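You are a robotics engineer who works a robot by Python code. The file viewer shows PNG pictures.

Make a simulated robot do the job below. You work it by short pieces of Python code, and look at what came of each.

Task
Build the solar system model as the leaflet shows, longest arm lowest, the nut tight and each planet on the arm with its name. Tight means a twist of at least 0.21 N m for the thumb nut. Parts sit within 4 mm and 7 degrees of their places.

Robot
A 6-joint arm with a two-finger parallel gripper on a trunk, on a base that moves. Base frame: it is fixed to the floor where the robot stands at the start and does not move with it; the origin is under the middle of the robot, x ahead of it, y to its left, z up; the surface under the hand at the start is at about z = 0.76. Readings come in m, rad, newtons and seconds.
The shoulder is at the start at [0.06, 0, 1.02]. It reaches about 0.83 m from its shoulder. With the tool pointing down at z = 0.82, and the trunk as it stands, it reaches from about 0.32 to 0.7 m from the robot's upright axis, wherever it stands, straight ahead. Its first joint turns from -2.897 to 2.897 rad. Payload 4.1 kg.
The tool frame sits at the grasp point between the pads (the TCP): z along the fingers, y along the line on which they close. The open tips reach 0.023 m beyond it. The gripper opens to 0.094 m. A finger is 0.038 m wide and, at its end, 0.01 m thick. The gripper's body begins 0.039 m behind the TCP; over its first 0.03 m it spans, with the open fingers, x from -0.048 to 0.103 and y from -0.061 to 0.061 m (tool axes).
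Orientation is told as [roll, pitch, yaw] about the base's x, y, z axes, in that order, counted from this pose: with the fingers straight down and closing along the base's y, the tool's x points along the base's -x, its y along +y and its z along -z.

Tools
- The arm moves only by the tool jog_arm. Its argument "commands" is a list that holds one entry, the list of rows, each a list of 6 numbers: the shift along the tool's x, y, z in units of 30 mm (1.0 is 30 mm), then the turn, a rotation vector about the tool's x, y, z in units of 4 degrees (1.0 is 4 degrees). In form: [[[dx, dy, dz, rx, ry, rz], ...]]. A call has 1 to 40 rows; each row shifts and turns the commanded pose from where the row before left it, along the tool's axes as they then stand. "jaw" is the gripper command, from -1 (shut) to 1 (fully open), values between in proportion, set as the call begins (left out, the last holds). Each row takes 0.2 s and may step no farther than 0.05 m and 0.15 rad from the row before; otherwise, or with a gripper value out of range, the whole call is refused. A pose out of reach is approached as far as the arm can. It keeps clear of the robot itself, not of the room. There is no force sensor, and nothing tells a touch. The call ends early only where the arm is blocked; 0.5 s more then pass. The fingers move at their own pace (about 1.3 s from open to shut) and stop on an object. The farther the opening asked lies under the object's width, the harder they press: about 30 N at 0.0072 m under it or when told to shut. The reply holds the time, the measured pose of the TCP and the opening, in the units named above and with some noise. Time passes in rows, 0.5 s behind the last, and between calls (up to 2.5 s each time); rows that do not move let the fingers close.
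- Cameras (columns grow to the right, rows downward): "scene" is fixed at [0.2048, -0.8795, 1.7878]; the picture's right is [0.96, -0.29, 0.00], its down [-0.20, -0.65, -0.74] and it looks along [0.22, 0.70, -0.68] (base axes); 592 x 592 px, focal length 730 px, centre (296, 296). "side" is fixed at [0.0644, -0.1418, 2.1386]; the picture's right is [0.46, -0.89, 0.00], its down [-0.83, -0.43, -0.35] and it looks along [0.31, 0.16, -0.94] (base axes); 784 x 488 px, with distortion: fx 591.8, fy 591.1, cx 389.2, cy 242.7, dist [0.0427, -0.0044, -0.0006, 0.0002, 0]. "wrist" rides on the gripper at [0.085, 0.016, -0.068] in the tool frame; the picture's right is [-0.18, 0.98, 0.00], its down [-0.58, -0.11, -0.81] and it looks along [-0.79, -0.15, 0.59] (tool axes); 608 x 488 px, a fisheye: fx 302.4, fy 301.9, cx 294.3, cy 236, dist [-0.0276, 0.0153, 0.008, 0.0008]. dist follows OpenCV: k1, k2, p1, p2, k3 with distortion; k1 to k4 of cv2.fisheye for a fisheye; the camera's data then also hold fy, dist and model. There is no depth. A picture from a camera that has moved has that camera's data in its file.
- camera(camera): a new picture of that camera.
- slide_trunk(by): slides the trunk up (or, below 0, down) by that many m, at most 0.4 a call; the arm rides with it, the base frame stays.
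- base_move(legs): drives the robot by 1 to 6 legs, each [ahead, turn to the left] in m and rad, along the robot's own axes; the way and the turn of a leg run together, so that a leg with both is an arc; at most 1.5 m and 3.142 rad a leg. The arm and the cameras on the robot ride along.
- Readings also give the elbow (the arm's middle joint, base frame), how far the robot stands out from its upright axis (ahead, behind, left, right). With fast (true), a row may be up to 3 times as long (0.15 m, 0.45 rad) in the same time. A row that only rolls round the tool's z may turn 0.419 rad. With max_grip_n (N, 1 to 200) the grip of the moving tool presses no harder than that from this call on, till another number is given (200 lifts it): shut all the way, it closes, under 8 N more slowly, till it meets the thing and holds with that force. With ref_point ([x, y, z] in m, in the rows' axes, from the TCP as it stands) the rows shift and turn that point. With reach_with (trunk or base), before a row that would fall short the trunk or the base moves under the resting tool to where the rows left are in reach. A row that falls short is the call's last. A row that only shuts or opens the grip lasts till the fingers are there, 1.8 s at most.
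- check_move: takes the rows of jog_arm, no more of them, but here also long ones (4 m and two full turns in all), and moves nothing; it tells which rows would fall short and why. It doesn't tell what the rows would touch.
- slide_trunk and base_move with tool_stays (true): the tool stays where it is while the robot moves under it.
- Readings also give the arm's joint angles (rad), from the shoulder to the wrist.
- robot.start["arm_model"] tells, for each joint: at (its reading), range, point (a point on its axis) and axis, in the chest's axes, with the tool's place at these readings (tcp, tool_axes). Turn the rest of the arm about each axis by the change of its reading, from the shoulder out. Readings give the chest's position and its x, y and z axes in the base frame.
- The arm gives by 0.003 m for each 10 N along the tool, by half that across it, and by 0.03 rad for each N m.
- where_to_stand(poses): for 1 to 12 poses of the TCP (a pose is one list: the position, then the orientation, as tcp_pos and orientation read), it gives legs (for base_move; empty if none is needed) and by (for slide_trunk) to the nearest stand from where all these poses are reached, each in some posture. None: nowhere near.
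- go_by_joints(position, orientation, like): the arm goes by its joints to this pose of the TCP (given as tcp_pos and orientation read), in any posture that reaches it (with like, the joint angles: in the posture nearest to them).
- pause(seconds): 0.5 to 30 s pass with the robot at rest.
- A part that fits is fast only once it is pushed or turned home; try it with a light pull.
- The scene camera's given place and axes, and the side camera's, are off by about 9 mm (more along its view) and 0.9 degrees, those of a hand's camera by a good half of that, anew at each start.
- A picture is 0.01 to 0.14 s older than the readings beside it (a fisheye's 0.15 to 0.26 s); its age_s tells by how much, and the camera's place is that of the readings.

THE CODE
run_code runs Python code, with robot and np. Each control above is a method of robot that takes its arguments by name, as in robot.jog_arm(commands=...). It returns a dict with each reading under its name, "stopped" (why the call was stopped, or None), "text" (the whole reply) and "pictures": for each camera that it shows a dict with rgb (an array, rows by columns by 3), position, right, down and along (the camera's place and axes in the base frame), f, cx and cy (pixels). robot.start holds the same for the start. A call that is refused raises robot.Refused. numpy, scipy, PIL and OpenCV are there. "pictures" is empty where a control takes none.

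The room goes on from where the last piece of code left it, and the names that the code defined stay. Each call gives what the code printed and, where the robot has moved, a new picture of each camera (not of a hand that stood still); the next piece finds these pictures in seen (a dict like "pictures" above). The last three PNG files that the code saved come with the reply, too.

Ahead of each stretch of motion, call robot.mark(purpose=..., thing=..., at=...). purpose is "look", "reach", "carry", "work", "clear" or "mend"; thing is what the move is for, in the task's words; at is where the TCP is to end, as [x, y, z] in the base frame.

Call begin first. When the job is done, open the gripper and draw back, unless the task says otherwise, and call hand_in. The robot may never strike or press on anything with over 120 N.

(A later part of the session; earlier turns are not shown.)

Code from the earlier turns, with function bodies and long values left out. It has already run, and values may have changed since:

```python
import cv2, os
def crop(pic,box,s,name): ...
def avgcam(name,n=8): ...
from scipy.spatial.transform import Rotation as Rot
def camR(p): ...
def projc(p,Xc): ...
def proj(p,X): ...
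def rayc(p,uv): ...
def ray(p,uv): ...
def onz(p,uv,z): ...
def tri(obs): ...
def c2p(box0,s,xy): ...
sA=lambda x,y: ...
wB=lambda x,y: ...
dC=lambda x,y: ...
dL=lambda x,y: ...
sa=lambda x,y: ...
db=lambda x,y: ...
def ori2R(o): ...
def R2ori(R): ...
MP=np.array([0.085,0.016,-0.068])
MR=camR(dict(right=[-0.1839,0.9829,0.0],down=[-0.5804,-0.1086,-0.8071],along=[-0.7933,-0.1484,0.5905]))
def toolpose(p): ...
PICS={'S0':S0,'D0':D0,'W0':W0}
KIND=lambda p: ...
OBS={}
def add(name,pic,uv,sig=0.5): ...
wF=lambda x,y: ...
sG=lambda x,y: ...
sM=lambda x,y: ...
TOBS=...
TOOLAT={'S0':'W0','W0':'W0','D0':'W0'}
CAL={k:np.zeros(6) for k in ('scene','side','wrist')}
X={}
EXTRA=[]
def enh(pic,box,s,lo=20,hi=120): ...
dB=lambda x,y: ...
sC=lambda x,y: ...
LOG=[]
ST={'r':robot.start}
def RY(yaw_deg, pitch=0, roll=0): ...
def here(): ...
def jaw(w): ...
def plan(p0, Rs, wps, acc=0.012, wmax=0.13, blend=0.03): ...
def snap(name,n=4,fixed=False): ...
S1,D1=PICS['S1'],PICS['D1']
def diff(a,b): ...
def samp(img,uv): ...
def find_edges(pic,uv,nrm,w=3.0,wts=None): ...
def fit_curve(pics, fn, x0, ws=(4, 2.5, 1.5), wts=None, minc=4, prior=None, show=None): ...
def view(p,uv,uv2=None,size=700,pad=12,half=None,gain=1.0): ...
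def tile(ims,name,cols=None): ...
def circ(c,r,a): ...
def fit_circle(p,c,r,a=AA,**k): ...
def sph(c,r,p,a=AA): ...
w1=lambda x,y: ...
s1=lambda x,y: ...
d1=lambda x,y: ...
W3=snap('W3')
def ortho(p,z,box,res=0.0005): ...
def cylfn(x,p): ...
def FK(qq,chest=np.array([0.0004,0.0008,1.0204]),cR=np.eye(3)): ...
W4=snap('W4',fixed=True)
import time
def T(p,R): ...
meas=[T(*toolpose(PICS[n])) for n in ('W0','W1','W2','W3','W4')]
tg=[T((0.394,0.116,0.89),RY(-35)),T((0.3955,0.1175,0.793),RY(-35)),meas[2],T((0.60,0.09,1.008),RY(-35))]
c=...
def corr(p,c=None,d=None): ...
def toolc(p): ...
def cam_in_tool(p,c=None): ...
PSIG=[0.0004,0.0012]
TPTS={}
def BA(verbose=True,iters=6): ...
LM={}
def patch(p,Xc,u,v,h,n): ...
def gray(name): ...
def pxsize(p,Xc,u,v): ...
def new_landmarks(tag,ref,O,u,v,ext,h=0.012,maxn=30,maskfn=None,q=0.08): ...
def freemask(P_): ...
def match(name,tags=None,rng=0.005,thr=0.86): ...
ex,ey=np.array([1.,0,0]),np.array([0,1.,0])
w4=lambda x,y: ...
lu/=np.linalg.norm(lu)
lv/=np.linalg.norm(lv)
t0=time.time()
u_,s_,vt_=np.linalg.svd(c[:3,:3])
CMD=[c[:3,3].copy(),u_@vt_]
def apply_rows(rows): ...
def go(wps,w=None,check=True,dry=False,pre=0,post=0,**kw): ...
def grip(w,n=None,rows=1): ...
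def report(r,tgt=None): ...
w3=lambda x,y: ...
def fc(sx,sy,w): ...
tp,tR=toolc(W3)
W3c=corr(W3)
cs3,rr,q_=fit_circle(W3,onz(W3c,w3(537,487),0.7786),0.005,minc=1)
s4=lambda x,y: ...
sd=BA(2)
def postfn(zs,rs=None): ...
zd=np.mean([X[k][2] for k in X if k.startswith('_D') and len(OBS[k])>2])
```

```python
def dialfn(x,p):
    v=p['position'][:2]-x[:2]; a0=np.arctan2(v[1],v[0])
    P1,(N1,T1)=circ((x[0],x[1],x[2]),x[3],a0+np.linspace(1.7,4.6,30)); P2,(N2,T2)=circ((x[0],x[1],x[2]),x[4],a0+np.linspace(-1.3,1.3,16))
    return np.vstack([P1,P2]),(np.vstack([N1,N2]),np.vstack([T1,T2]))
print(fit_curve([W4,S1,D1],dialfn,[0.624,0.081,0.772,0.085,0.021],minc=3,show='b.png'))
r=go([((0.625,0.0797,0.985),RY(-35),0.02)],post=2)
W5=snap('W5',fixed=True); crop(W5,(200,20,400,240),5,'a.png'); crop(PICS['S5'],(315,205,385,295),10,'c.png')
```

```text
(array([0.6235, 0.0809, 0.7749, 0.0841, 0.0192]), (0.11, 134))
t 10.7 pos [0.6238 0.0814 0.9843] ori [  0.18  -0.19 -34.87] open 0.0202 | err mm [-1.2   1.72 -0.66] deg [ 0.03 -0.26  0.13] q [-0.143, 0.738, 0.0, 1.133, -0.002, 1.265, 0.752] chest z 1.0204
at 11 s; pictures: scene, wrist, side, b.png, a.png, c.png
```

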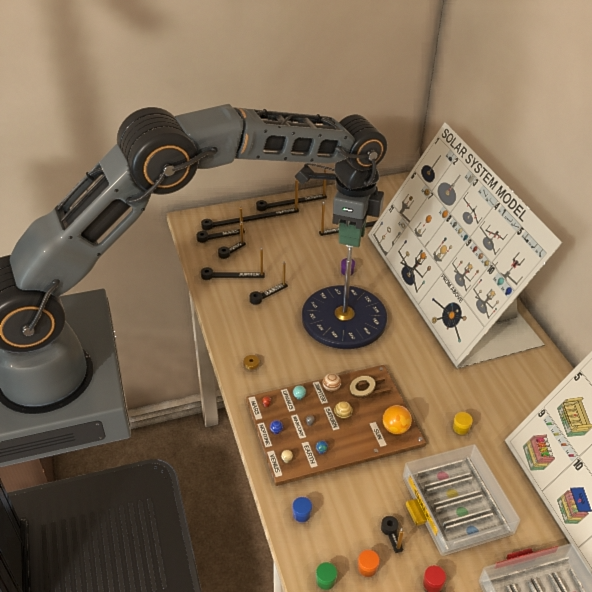

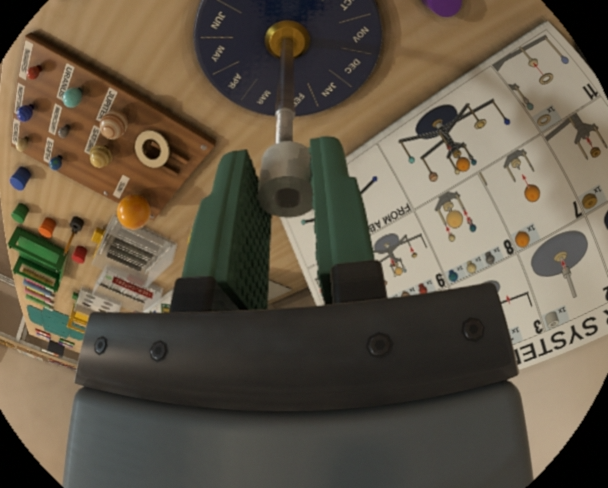

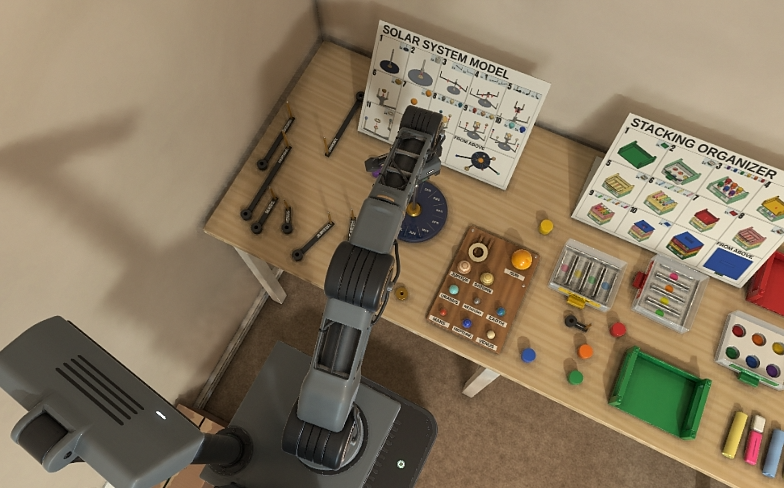

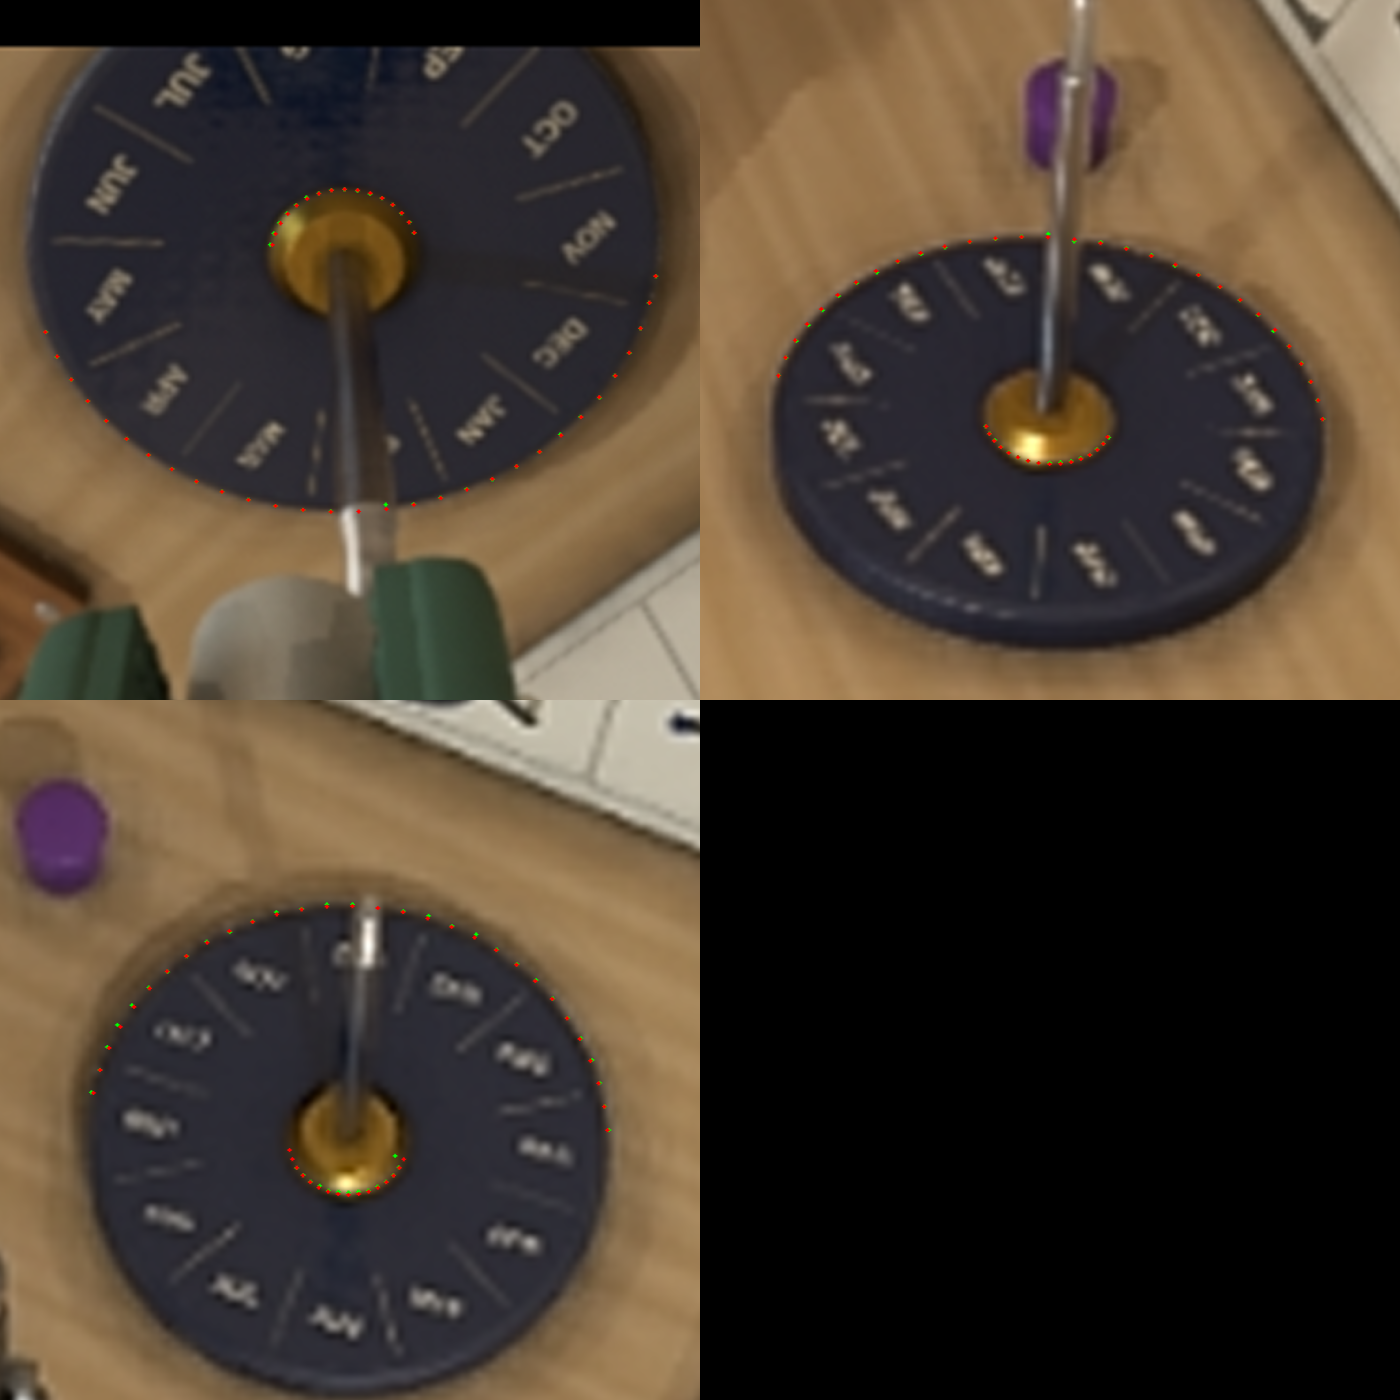

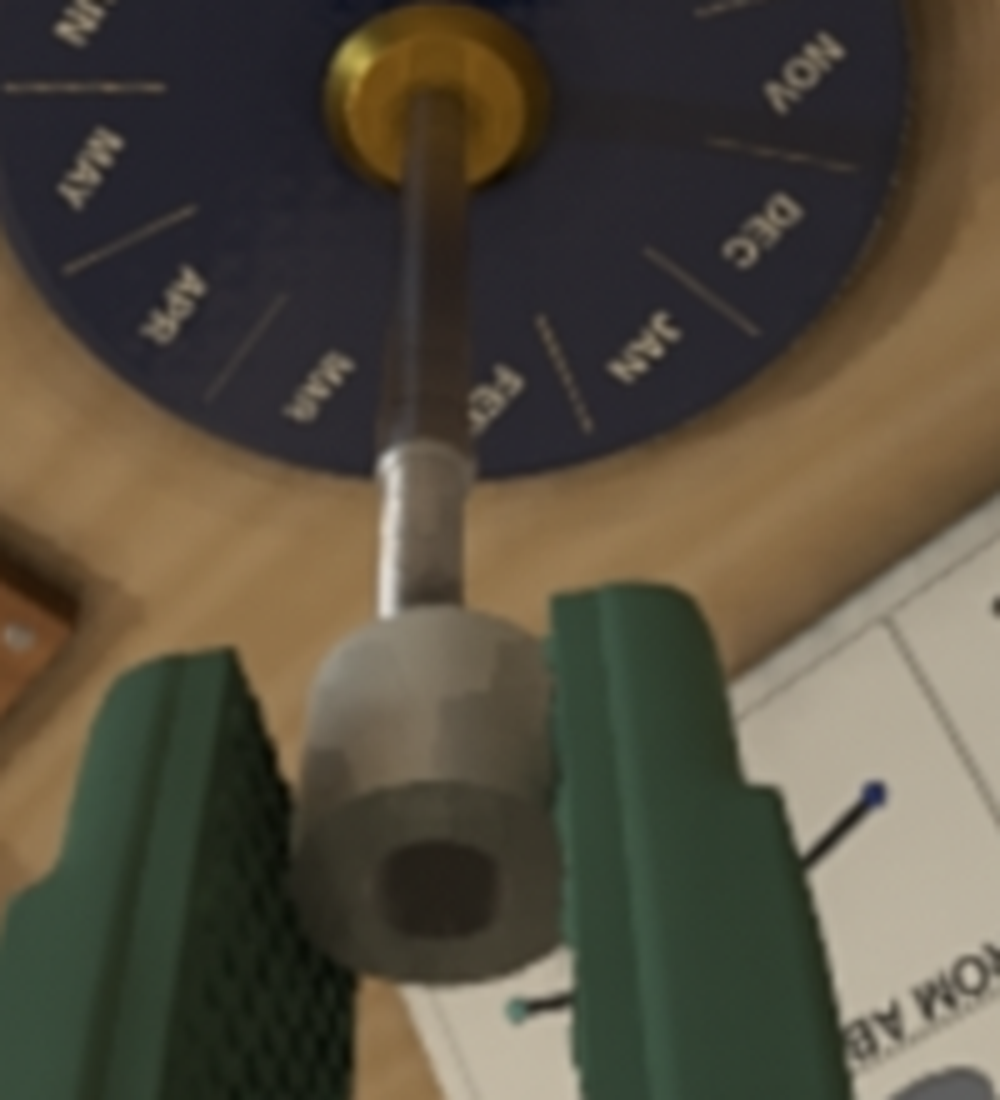

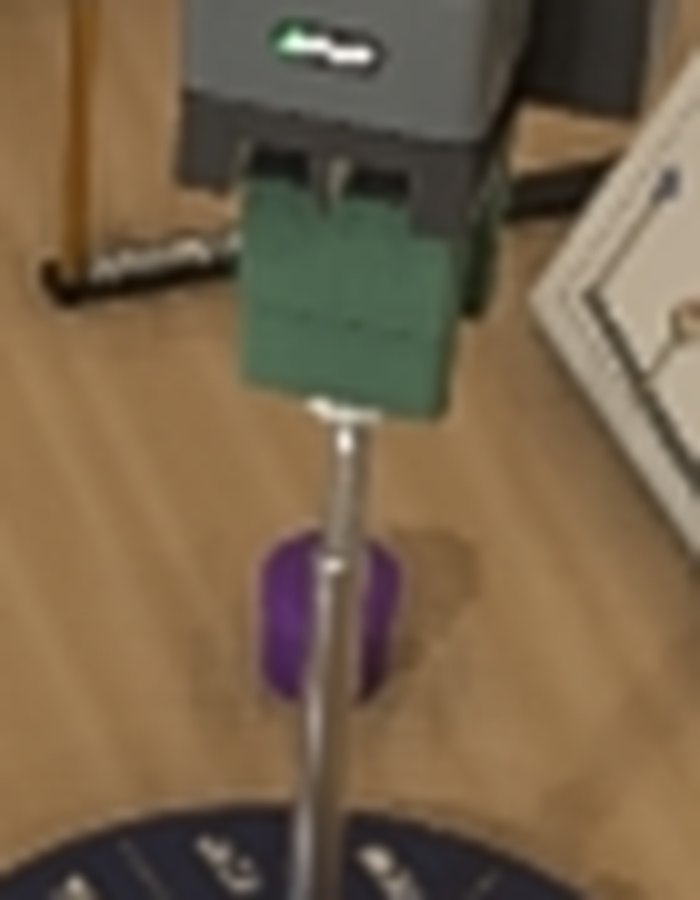

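```python
for k in LM:
    if k.startswith('_D'): X[k]=onz(corr(W4),OBS[k]['W4'][0],0.775)
for n_ in ('W5','S1','D1'): print(n_,match(n_),end='; ')
w5=lambda x,y:c2p((200,20),5,(x,y))
add('post2sh','W5',w5(425,470),1); add('post2sh','W4',w4(731,443),1)
sd=BA(1)
print([ (k,X[k][2].round(4),len(OBS[k])) for k in X if k.startswith('_D')])
print('sh',X['post2sh'],sd['post2sh'],'top',X['post2top'])
print(fit_curve([W4,W5,S1,D1],dialfn,[0.624,0.081,0.775,0.084,0.019],minc=3))
xp,q_=fit_curve([W4,W5,S1],postfn(np.linspace(0.914,0.924,6)),[0.6235,0.081,0.003],minc=2,ws=(2.5,1.5),show='a.png'); print(xp,q_)
tp,tR=toolc(W5); print('spacer bottom',tp+tR@np.array([*TPTS['spacer']['x'][:2],0.0328]),'tool',tp,np.degrees(R2ori(tR)))
```

```text
W5 35; S1 51; D1 41; cost 88 nobs 360 npts 105
scene [ 10.2553  11.0145   4.7175  -0.4079   8.8617 -15.6519] sd [2.2 2.3 2.3 1.7 1.7 1.9]
side [ 0.8509 -5.8213  2.6442 -5.3546 -3.3974  4.0804] sd [3.2 3.9 2.4 2.7 2.3 1.9]
wrist [ 1.3549 -0.9122  9.9343  2.4233  9.2588  5.1012] sd [0.3 0.6 0.6 2.1 2.1 1.6]
W0 57 med 0.12 [-0.5  0.5  0.2  0.9 -0.3  2.3] {'merchub': 2.8}
W4 55 med 0.05 [ 0.2  0.1 -0.3 -0.2  0.8  1.1] {}
W1 22 med 0.10 [-0.8 -0.3 -0.4 -1.2 -1.9  2.3] {}
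W2 9 med 0.03 [-0.3  0.6  0.8 -0.9 -1.1  2.6] {}
W5 36 med 0.05 [ 0.5 -0.   0.1  0.1 -0.4  1.5] {}
W3 5 med 0.07 [ 0.  -0.7 -0.   0.7  0.1 -5.4] {}
[('_DW4_0', np.float64(0.7741), 2), ('_DW4_1', np.float64(0.7744), 2), ('_DW4_2', np.float64(0.775), 1), ('_DW4_3', np.float64(0.7761), 2), ('_DW4_4', np.float64(0.7763), 2), ('_DW4_5', np.float64(0.7766), 2), ('_DW4_6', np.float64(0.7765), 2), ('_DW4_7', np.float64(0.7763), 3), ('_DW4_8', np.float64(0.775), 1)]
sh [0.6233 0.0803 0.9108] [0.0006 0.0006 0.0013] top [0.6232 0.0804 0.9471]
(array([0.6233, 0.0807, 0.7752, 0.0839, 0.0194]), (0.11, 179))
[0.6221 0.0826 0.003 ] (0.13, 34)
spacer bottom [0.6237 0.082  0.9516] tool [0.6243 0.0814 0.9844] [  0.1938  -0.2087 -34.7821]
at 11 s; pictures: a.png
```

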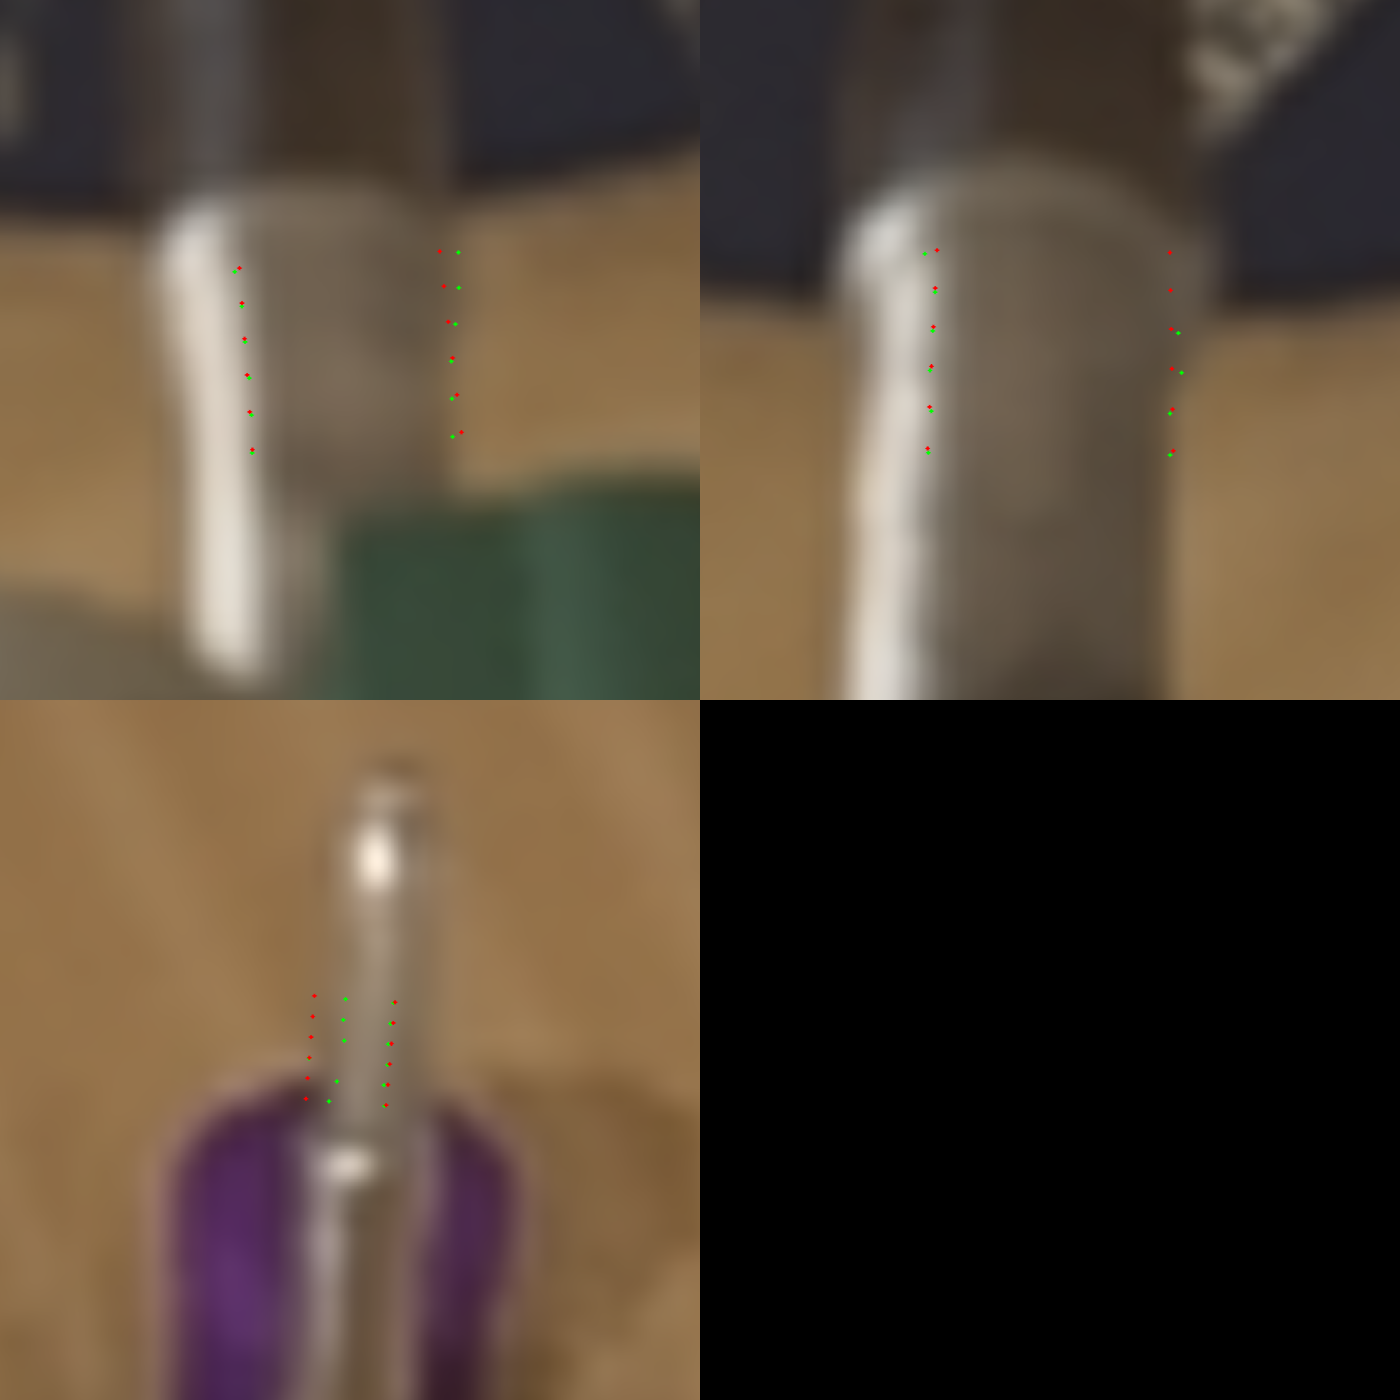

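```python
r=go([((0.6246,0.0783,0.982),None,0.006,0.001),((0.6246,0.0783,0.949),None,0.009)],post=2)
W6=snap('W6',fixed=True); crop(W6,(200,20,400,260),5,'a.png')
print(match('W6')); sd=BA(0); print(PICS['W6']['dpose']*1000)
print(fit_curve([W6,PICS['S6']],dialfn,[0.624,0.081,0.775,0.084,0.019],minc=3))
tp,tR=toolc(W6); print('spacer bottom',tp+tR@np.array([*TPTS['spacer']['x'][:2],0.0328]),'tool',tp,np.degrees(R2ori(tR)))
```

```text
t 12.2 pos [0.6243 0.078  0.9494] ori [  0.16  -0.21 -34.9 ] open 0.0202 | err mm [-0.32 -0.34  0.37] deg [ 0.01 -0.27  0.1 ] q [-0.14, 0.768, 0.0, 1.19, 0.0, 1.178, 0.749] chest z 1.0204
29
[-0.3853  0.6668 -0.4153  0.7674  0.5961  1.0903]
(array([0.6235, 0.0804, 0.7756, 0.0837, 0.0194]), (0.1, 90))
spacer bottom [0.6231 0.0793 0.9161] tool [0.6239 0.0786 0.949 ] [  0.1788  -0.1574 -34.8352]
at 12 s; pictures: scene, wrist, side, a.png
```

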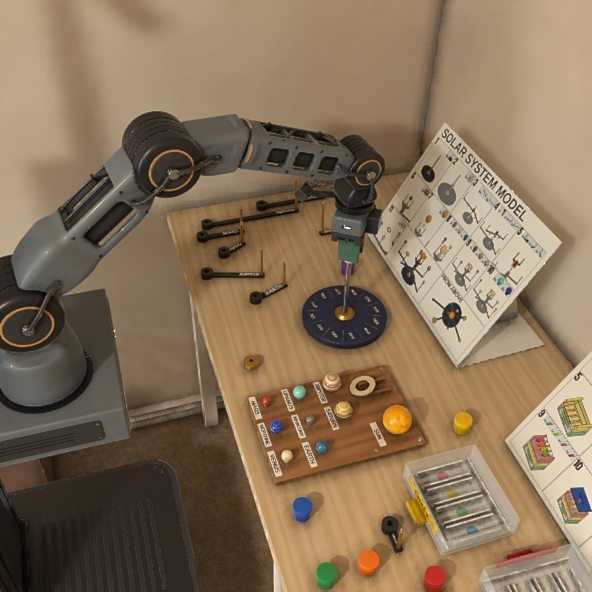

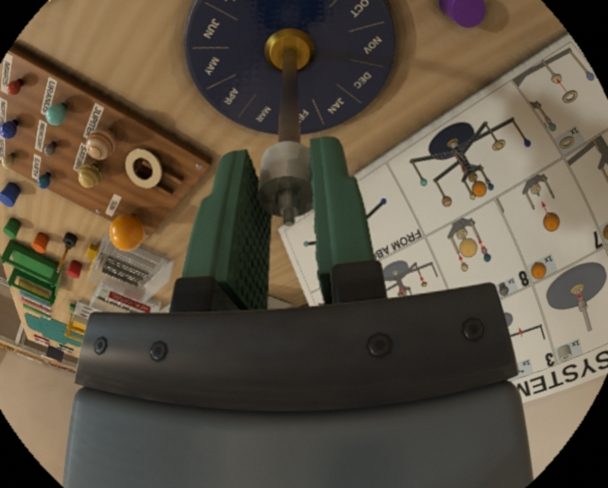

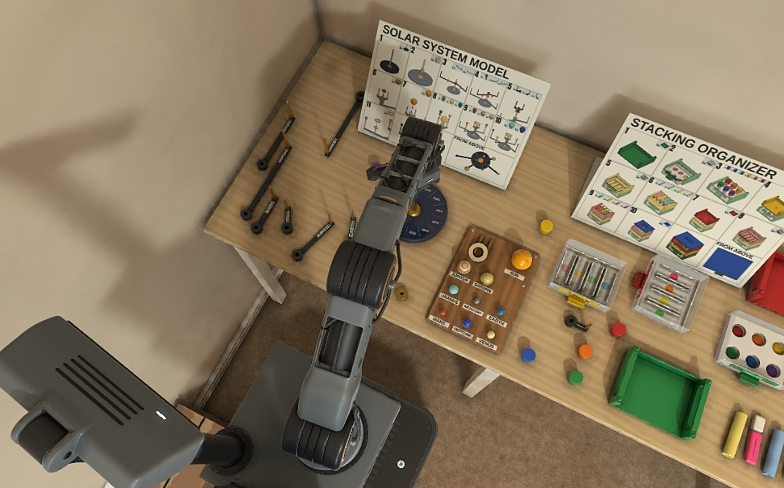

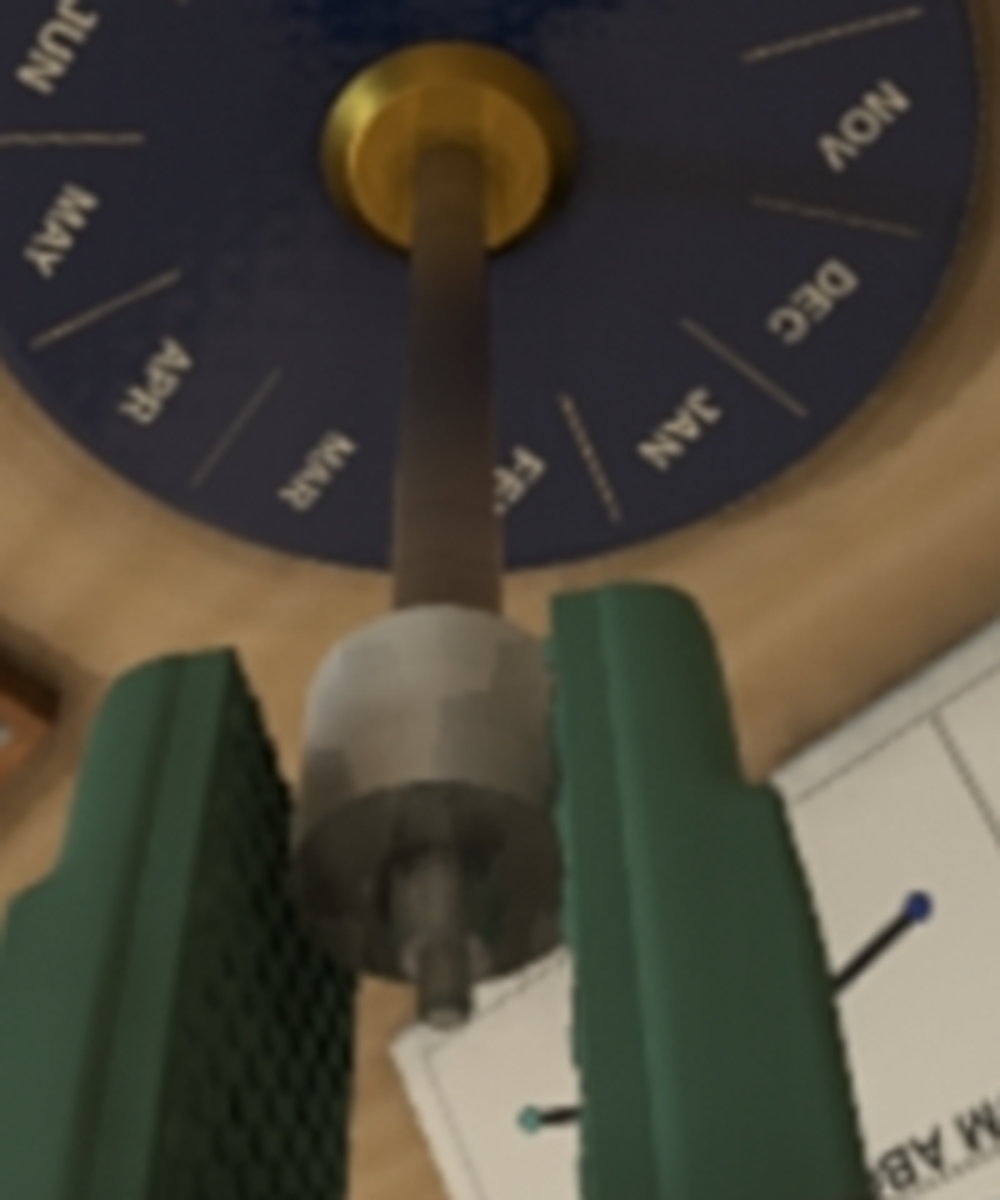

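```python
POST=np.array([0.6234,0.0805])
def onaxis(p,uv,xy):
    p=corr(p); d=ray(p,uv); t=((xy-p['position'][:2])@d[:2])/(d[:2]@d[:2]); return p['position']+t*d
print('tip',onaxis(W6,w5(443,1012),POST),'step',onaxis(W6,w5(443,958),POST),'boss top',onaxis(W6,w5(450,165),POST))
for a,b,n in (((415,1000),(471,1000),'pin'),((403,920),(480,920),'thread'),((393,590),(502,590),'shaft')):
    A_,B_=onaxis(W6,w5(*a),POST),onaxis(W6,w5(*b),POST); print(n,np.linalg.norm((A_-B_)[:2]),A_[2])
r=go([((0.6246,0.0791,0.945),None,0.006,0.001),((0.6246,0.0791,0.914),None,0.009)],post=1)
W7=snap('W7',fixed=True); crop(W7,(200,20,400,320),4,'a.png')
print(match('W7')); sd=BA(0); print(PICS['W7']['dpose']*1000)
print(fit_curve([W7,PICS['S7']],dialfn,[0.624,0.081,0.775,0.084,0.019],minc=3))
tp,tR=toolc(W7); print('spacer bottom',tp+tR@np.array([*TPTS['spacer']['x'][:2],0.0328]),'tool',tp,np.degrees(R2ori(tR)))
```

```text
tip [0.623  0.0801 0.9478] step [0.623  0.0801 0.943 ] boss top [0.6235 0.0805 0.7813]
pin 0.0037140539642814556 0.9467752000054717
thread 0.005337311943579415 0.9396370751758958
shaft 0.009563972041245246 0.9001223810658407
t 13.5 pos [0.624  0.0802 0.9144] ori [  0.22  -0.14 -34.94] open 0.0200 | err mm [-0.6   1.12  0.45] deg [ 0.1  -0.24  0.06] q [-0.14, 0.808, 0.0, 1.227, 0.002, 1.101, 0.747] chest z 1.0204
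19
[-0.1219 -0.3554  1.7282 -1.4248 -0.8094  1.3279]
(array([0.6236, 0.0805, 0.7749, 0.0836, 0.0195]), (0.08, 86))
spacer bottom [0.6232 0.0804 0.8834] tool [0.6239 0.0799 0.9162] [  0.1773  -0.2262 -34.8649]
at 14 s; pictures: scene, wrist, side, a.png
```

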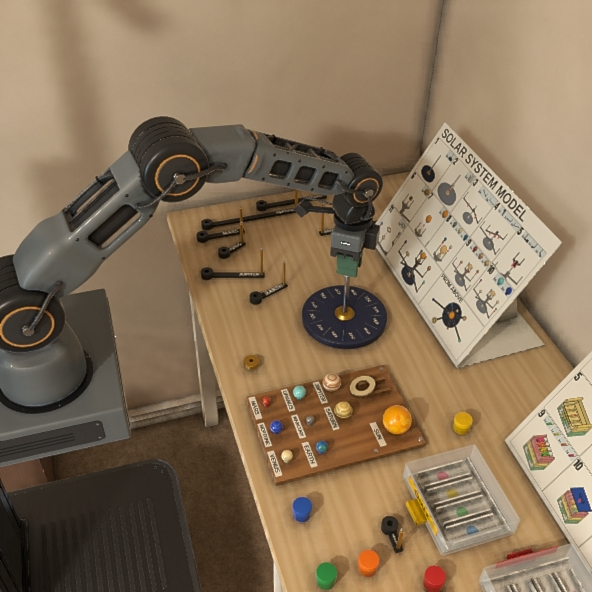

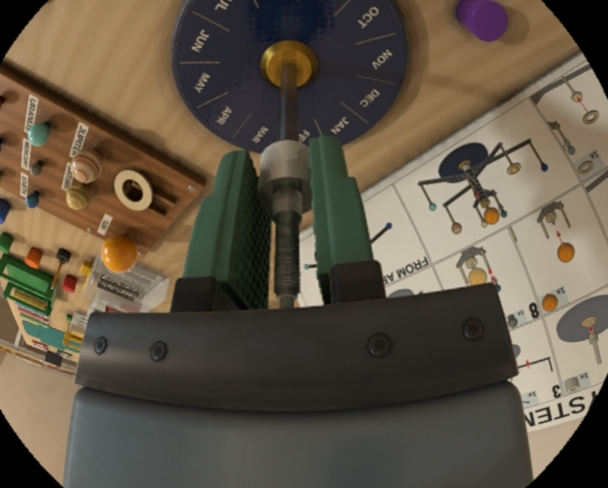

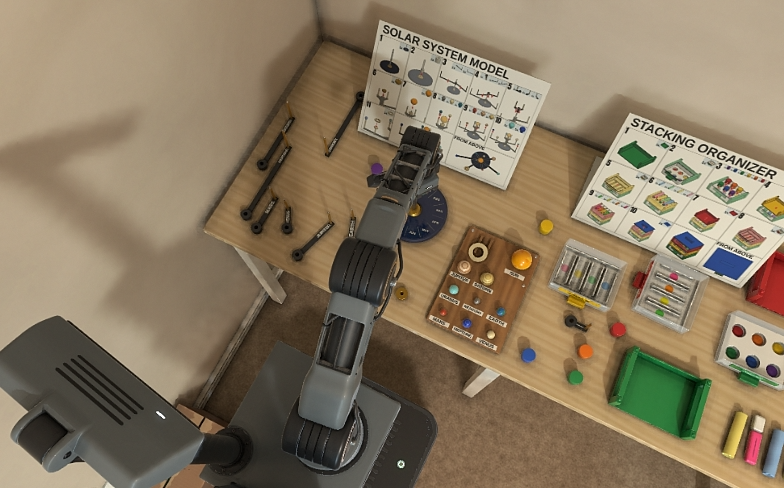

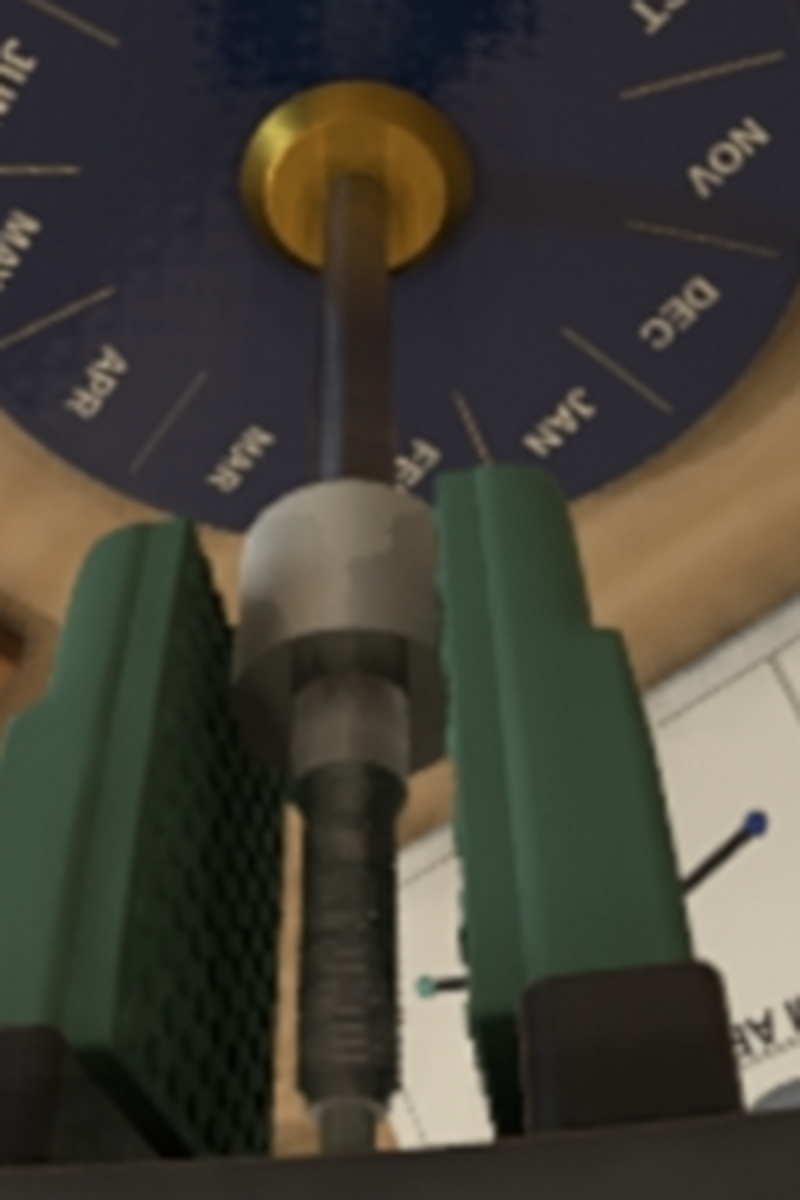

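```python
PICS['W7']['loose']=True
robot.mark(purpose='clear',thing='spacer',at=[0.555,0.012,0.995])
r=go([((0.6246,0.0791,0.995),None,0.03),((0.555,0.012,0.997),RY(-35),0.04,0.02)],w=0.036,pre=3,blend=0.015,post=1)
crop(robot.camera(camera='scene')['pictures']['scene'],(290,220,410,360),8,'a.png')
```

```text
t 16.5 pos [0.5545 0.0109 0.9982] ori [  0.17   0.3  -34.94] open 0.0360 | err mm [-0.46 -1.13  1.21] deg [0.31 0.15 0.06] q [-0.021, 0.469, 0.0, 1.531, 0.005, 1.143, 0.628] chest z 1.0204
at 17 s; pictures: scene, wrist, side, a.png
```

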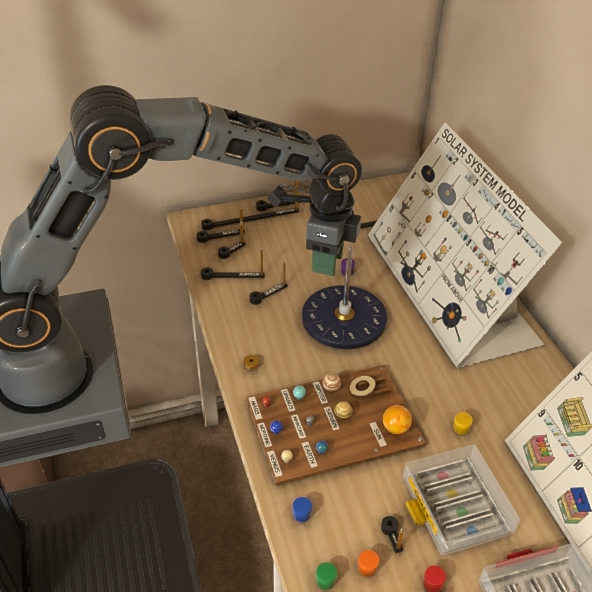

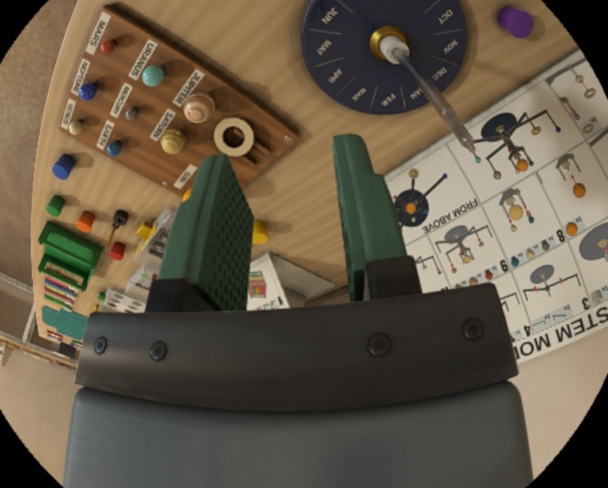

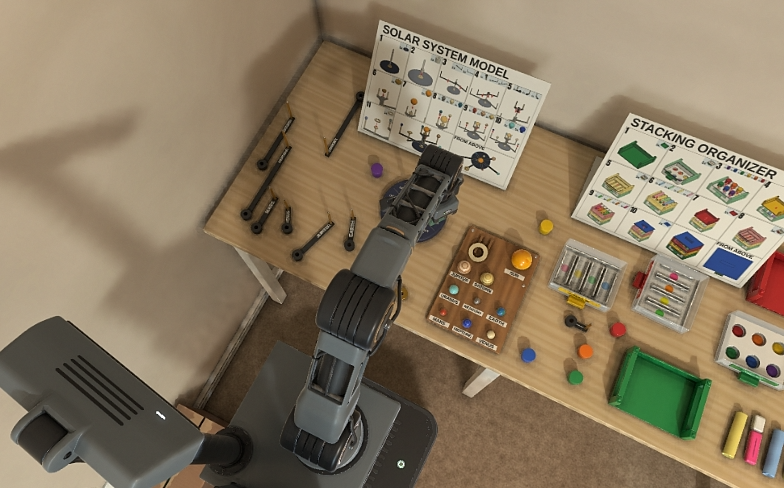

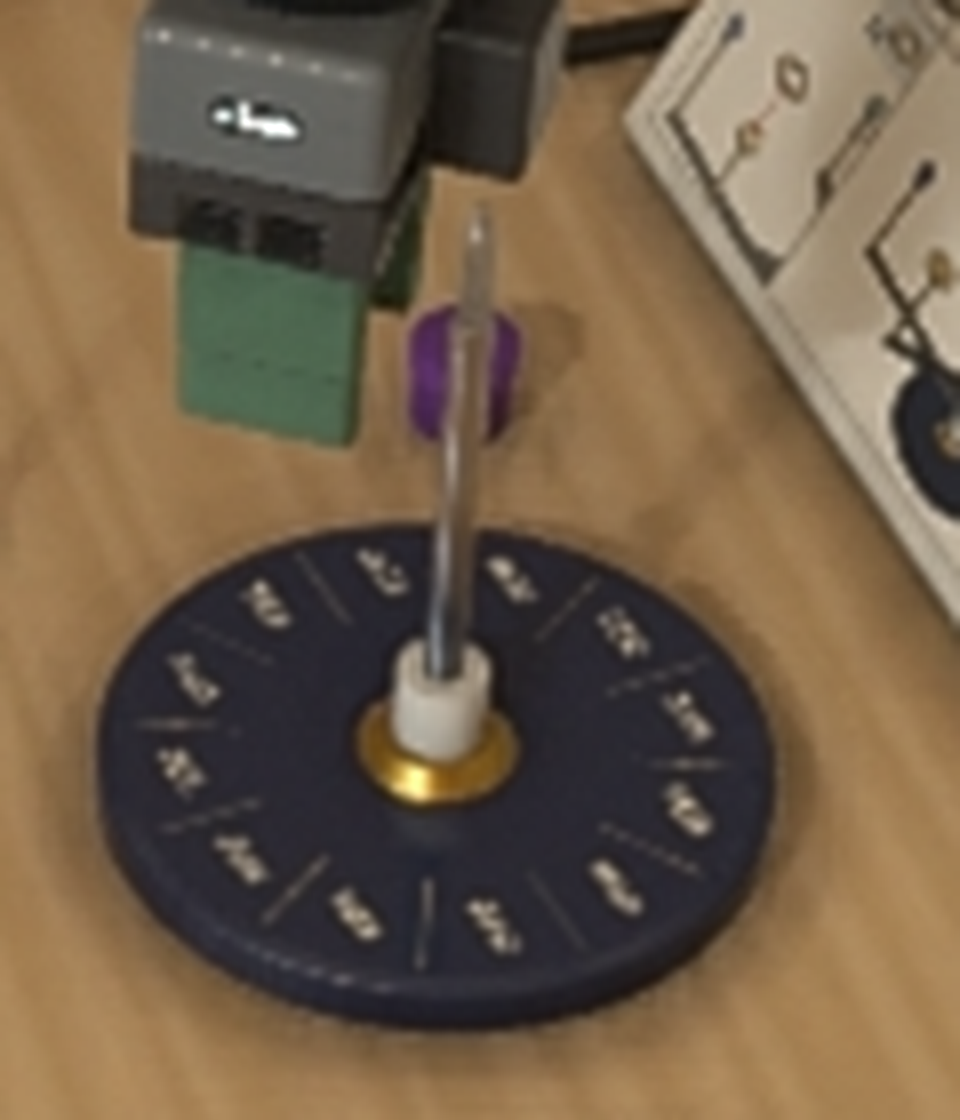

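```python
W8=snap('W8',fixed=True); W8['loose']=True
crop(W8,(360,20,500,170),7,'a.png')
print(match('W8',tags=('L','B')))
robot.mark(purpose='reach',thing='Neptune arm',at=[0.565,0.39,0.997])
r=robot.base_move(legs=[[0,0.588],[0.132,0]]); print(r['text'])
report(r); W9=snap('W9',fixed=True); crop(W9,(0,0,608,330),2.5,'b.png')
```

```text
36
time: 19.6
tcp_pos: [0.565, 0.3913, 0.9978]
orientation: [-0.003, -0.002, -0.019]
opening: 0.036
joint angles: [-0.026, 0.469, 0.0, 1.531, -0.003, 1.141, 0.637]
elbow: [0.3005, 0.2073, 1.2835]
trunk travel left (down, up): [-0.45, 0.14]
robot x, y, heading: [0.1132, 0.0737, 0.595]
stands out: [0.605, 0.261, 0.276, 0.268]
chest position: [0.1097, 0.0736, 1.0196]
chest axes: [[0.8314, 0.5557, -0.0003], [-0.5557, 0.8314, 0.0], [0.0003, 0.0002, 1.0]]
t 19.6 pos [0.5651 0.3905 0.9979] ori [-0.15 -0.07 -1.16] open 0.0360 q [-0.026, 0.469, 0.0, 1.531, -0.003, 1.141, 0.637] chest z 1.0196
at 20 s; pictures: scene, wrist, side, a.png, b.png
```

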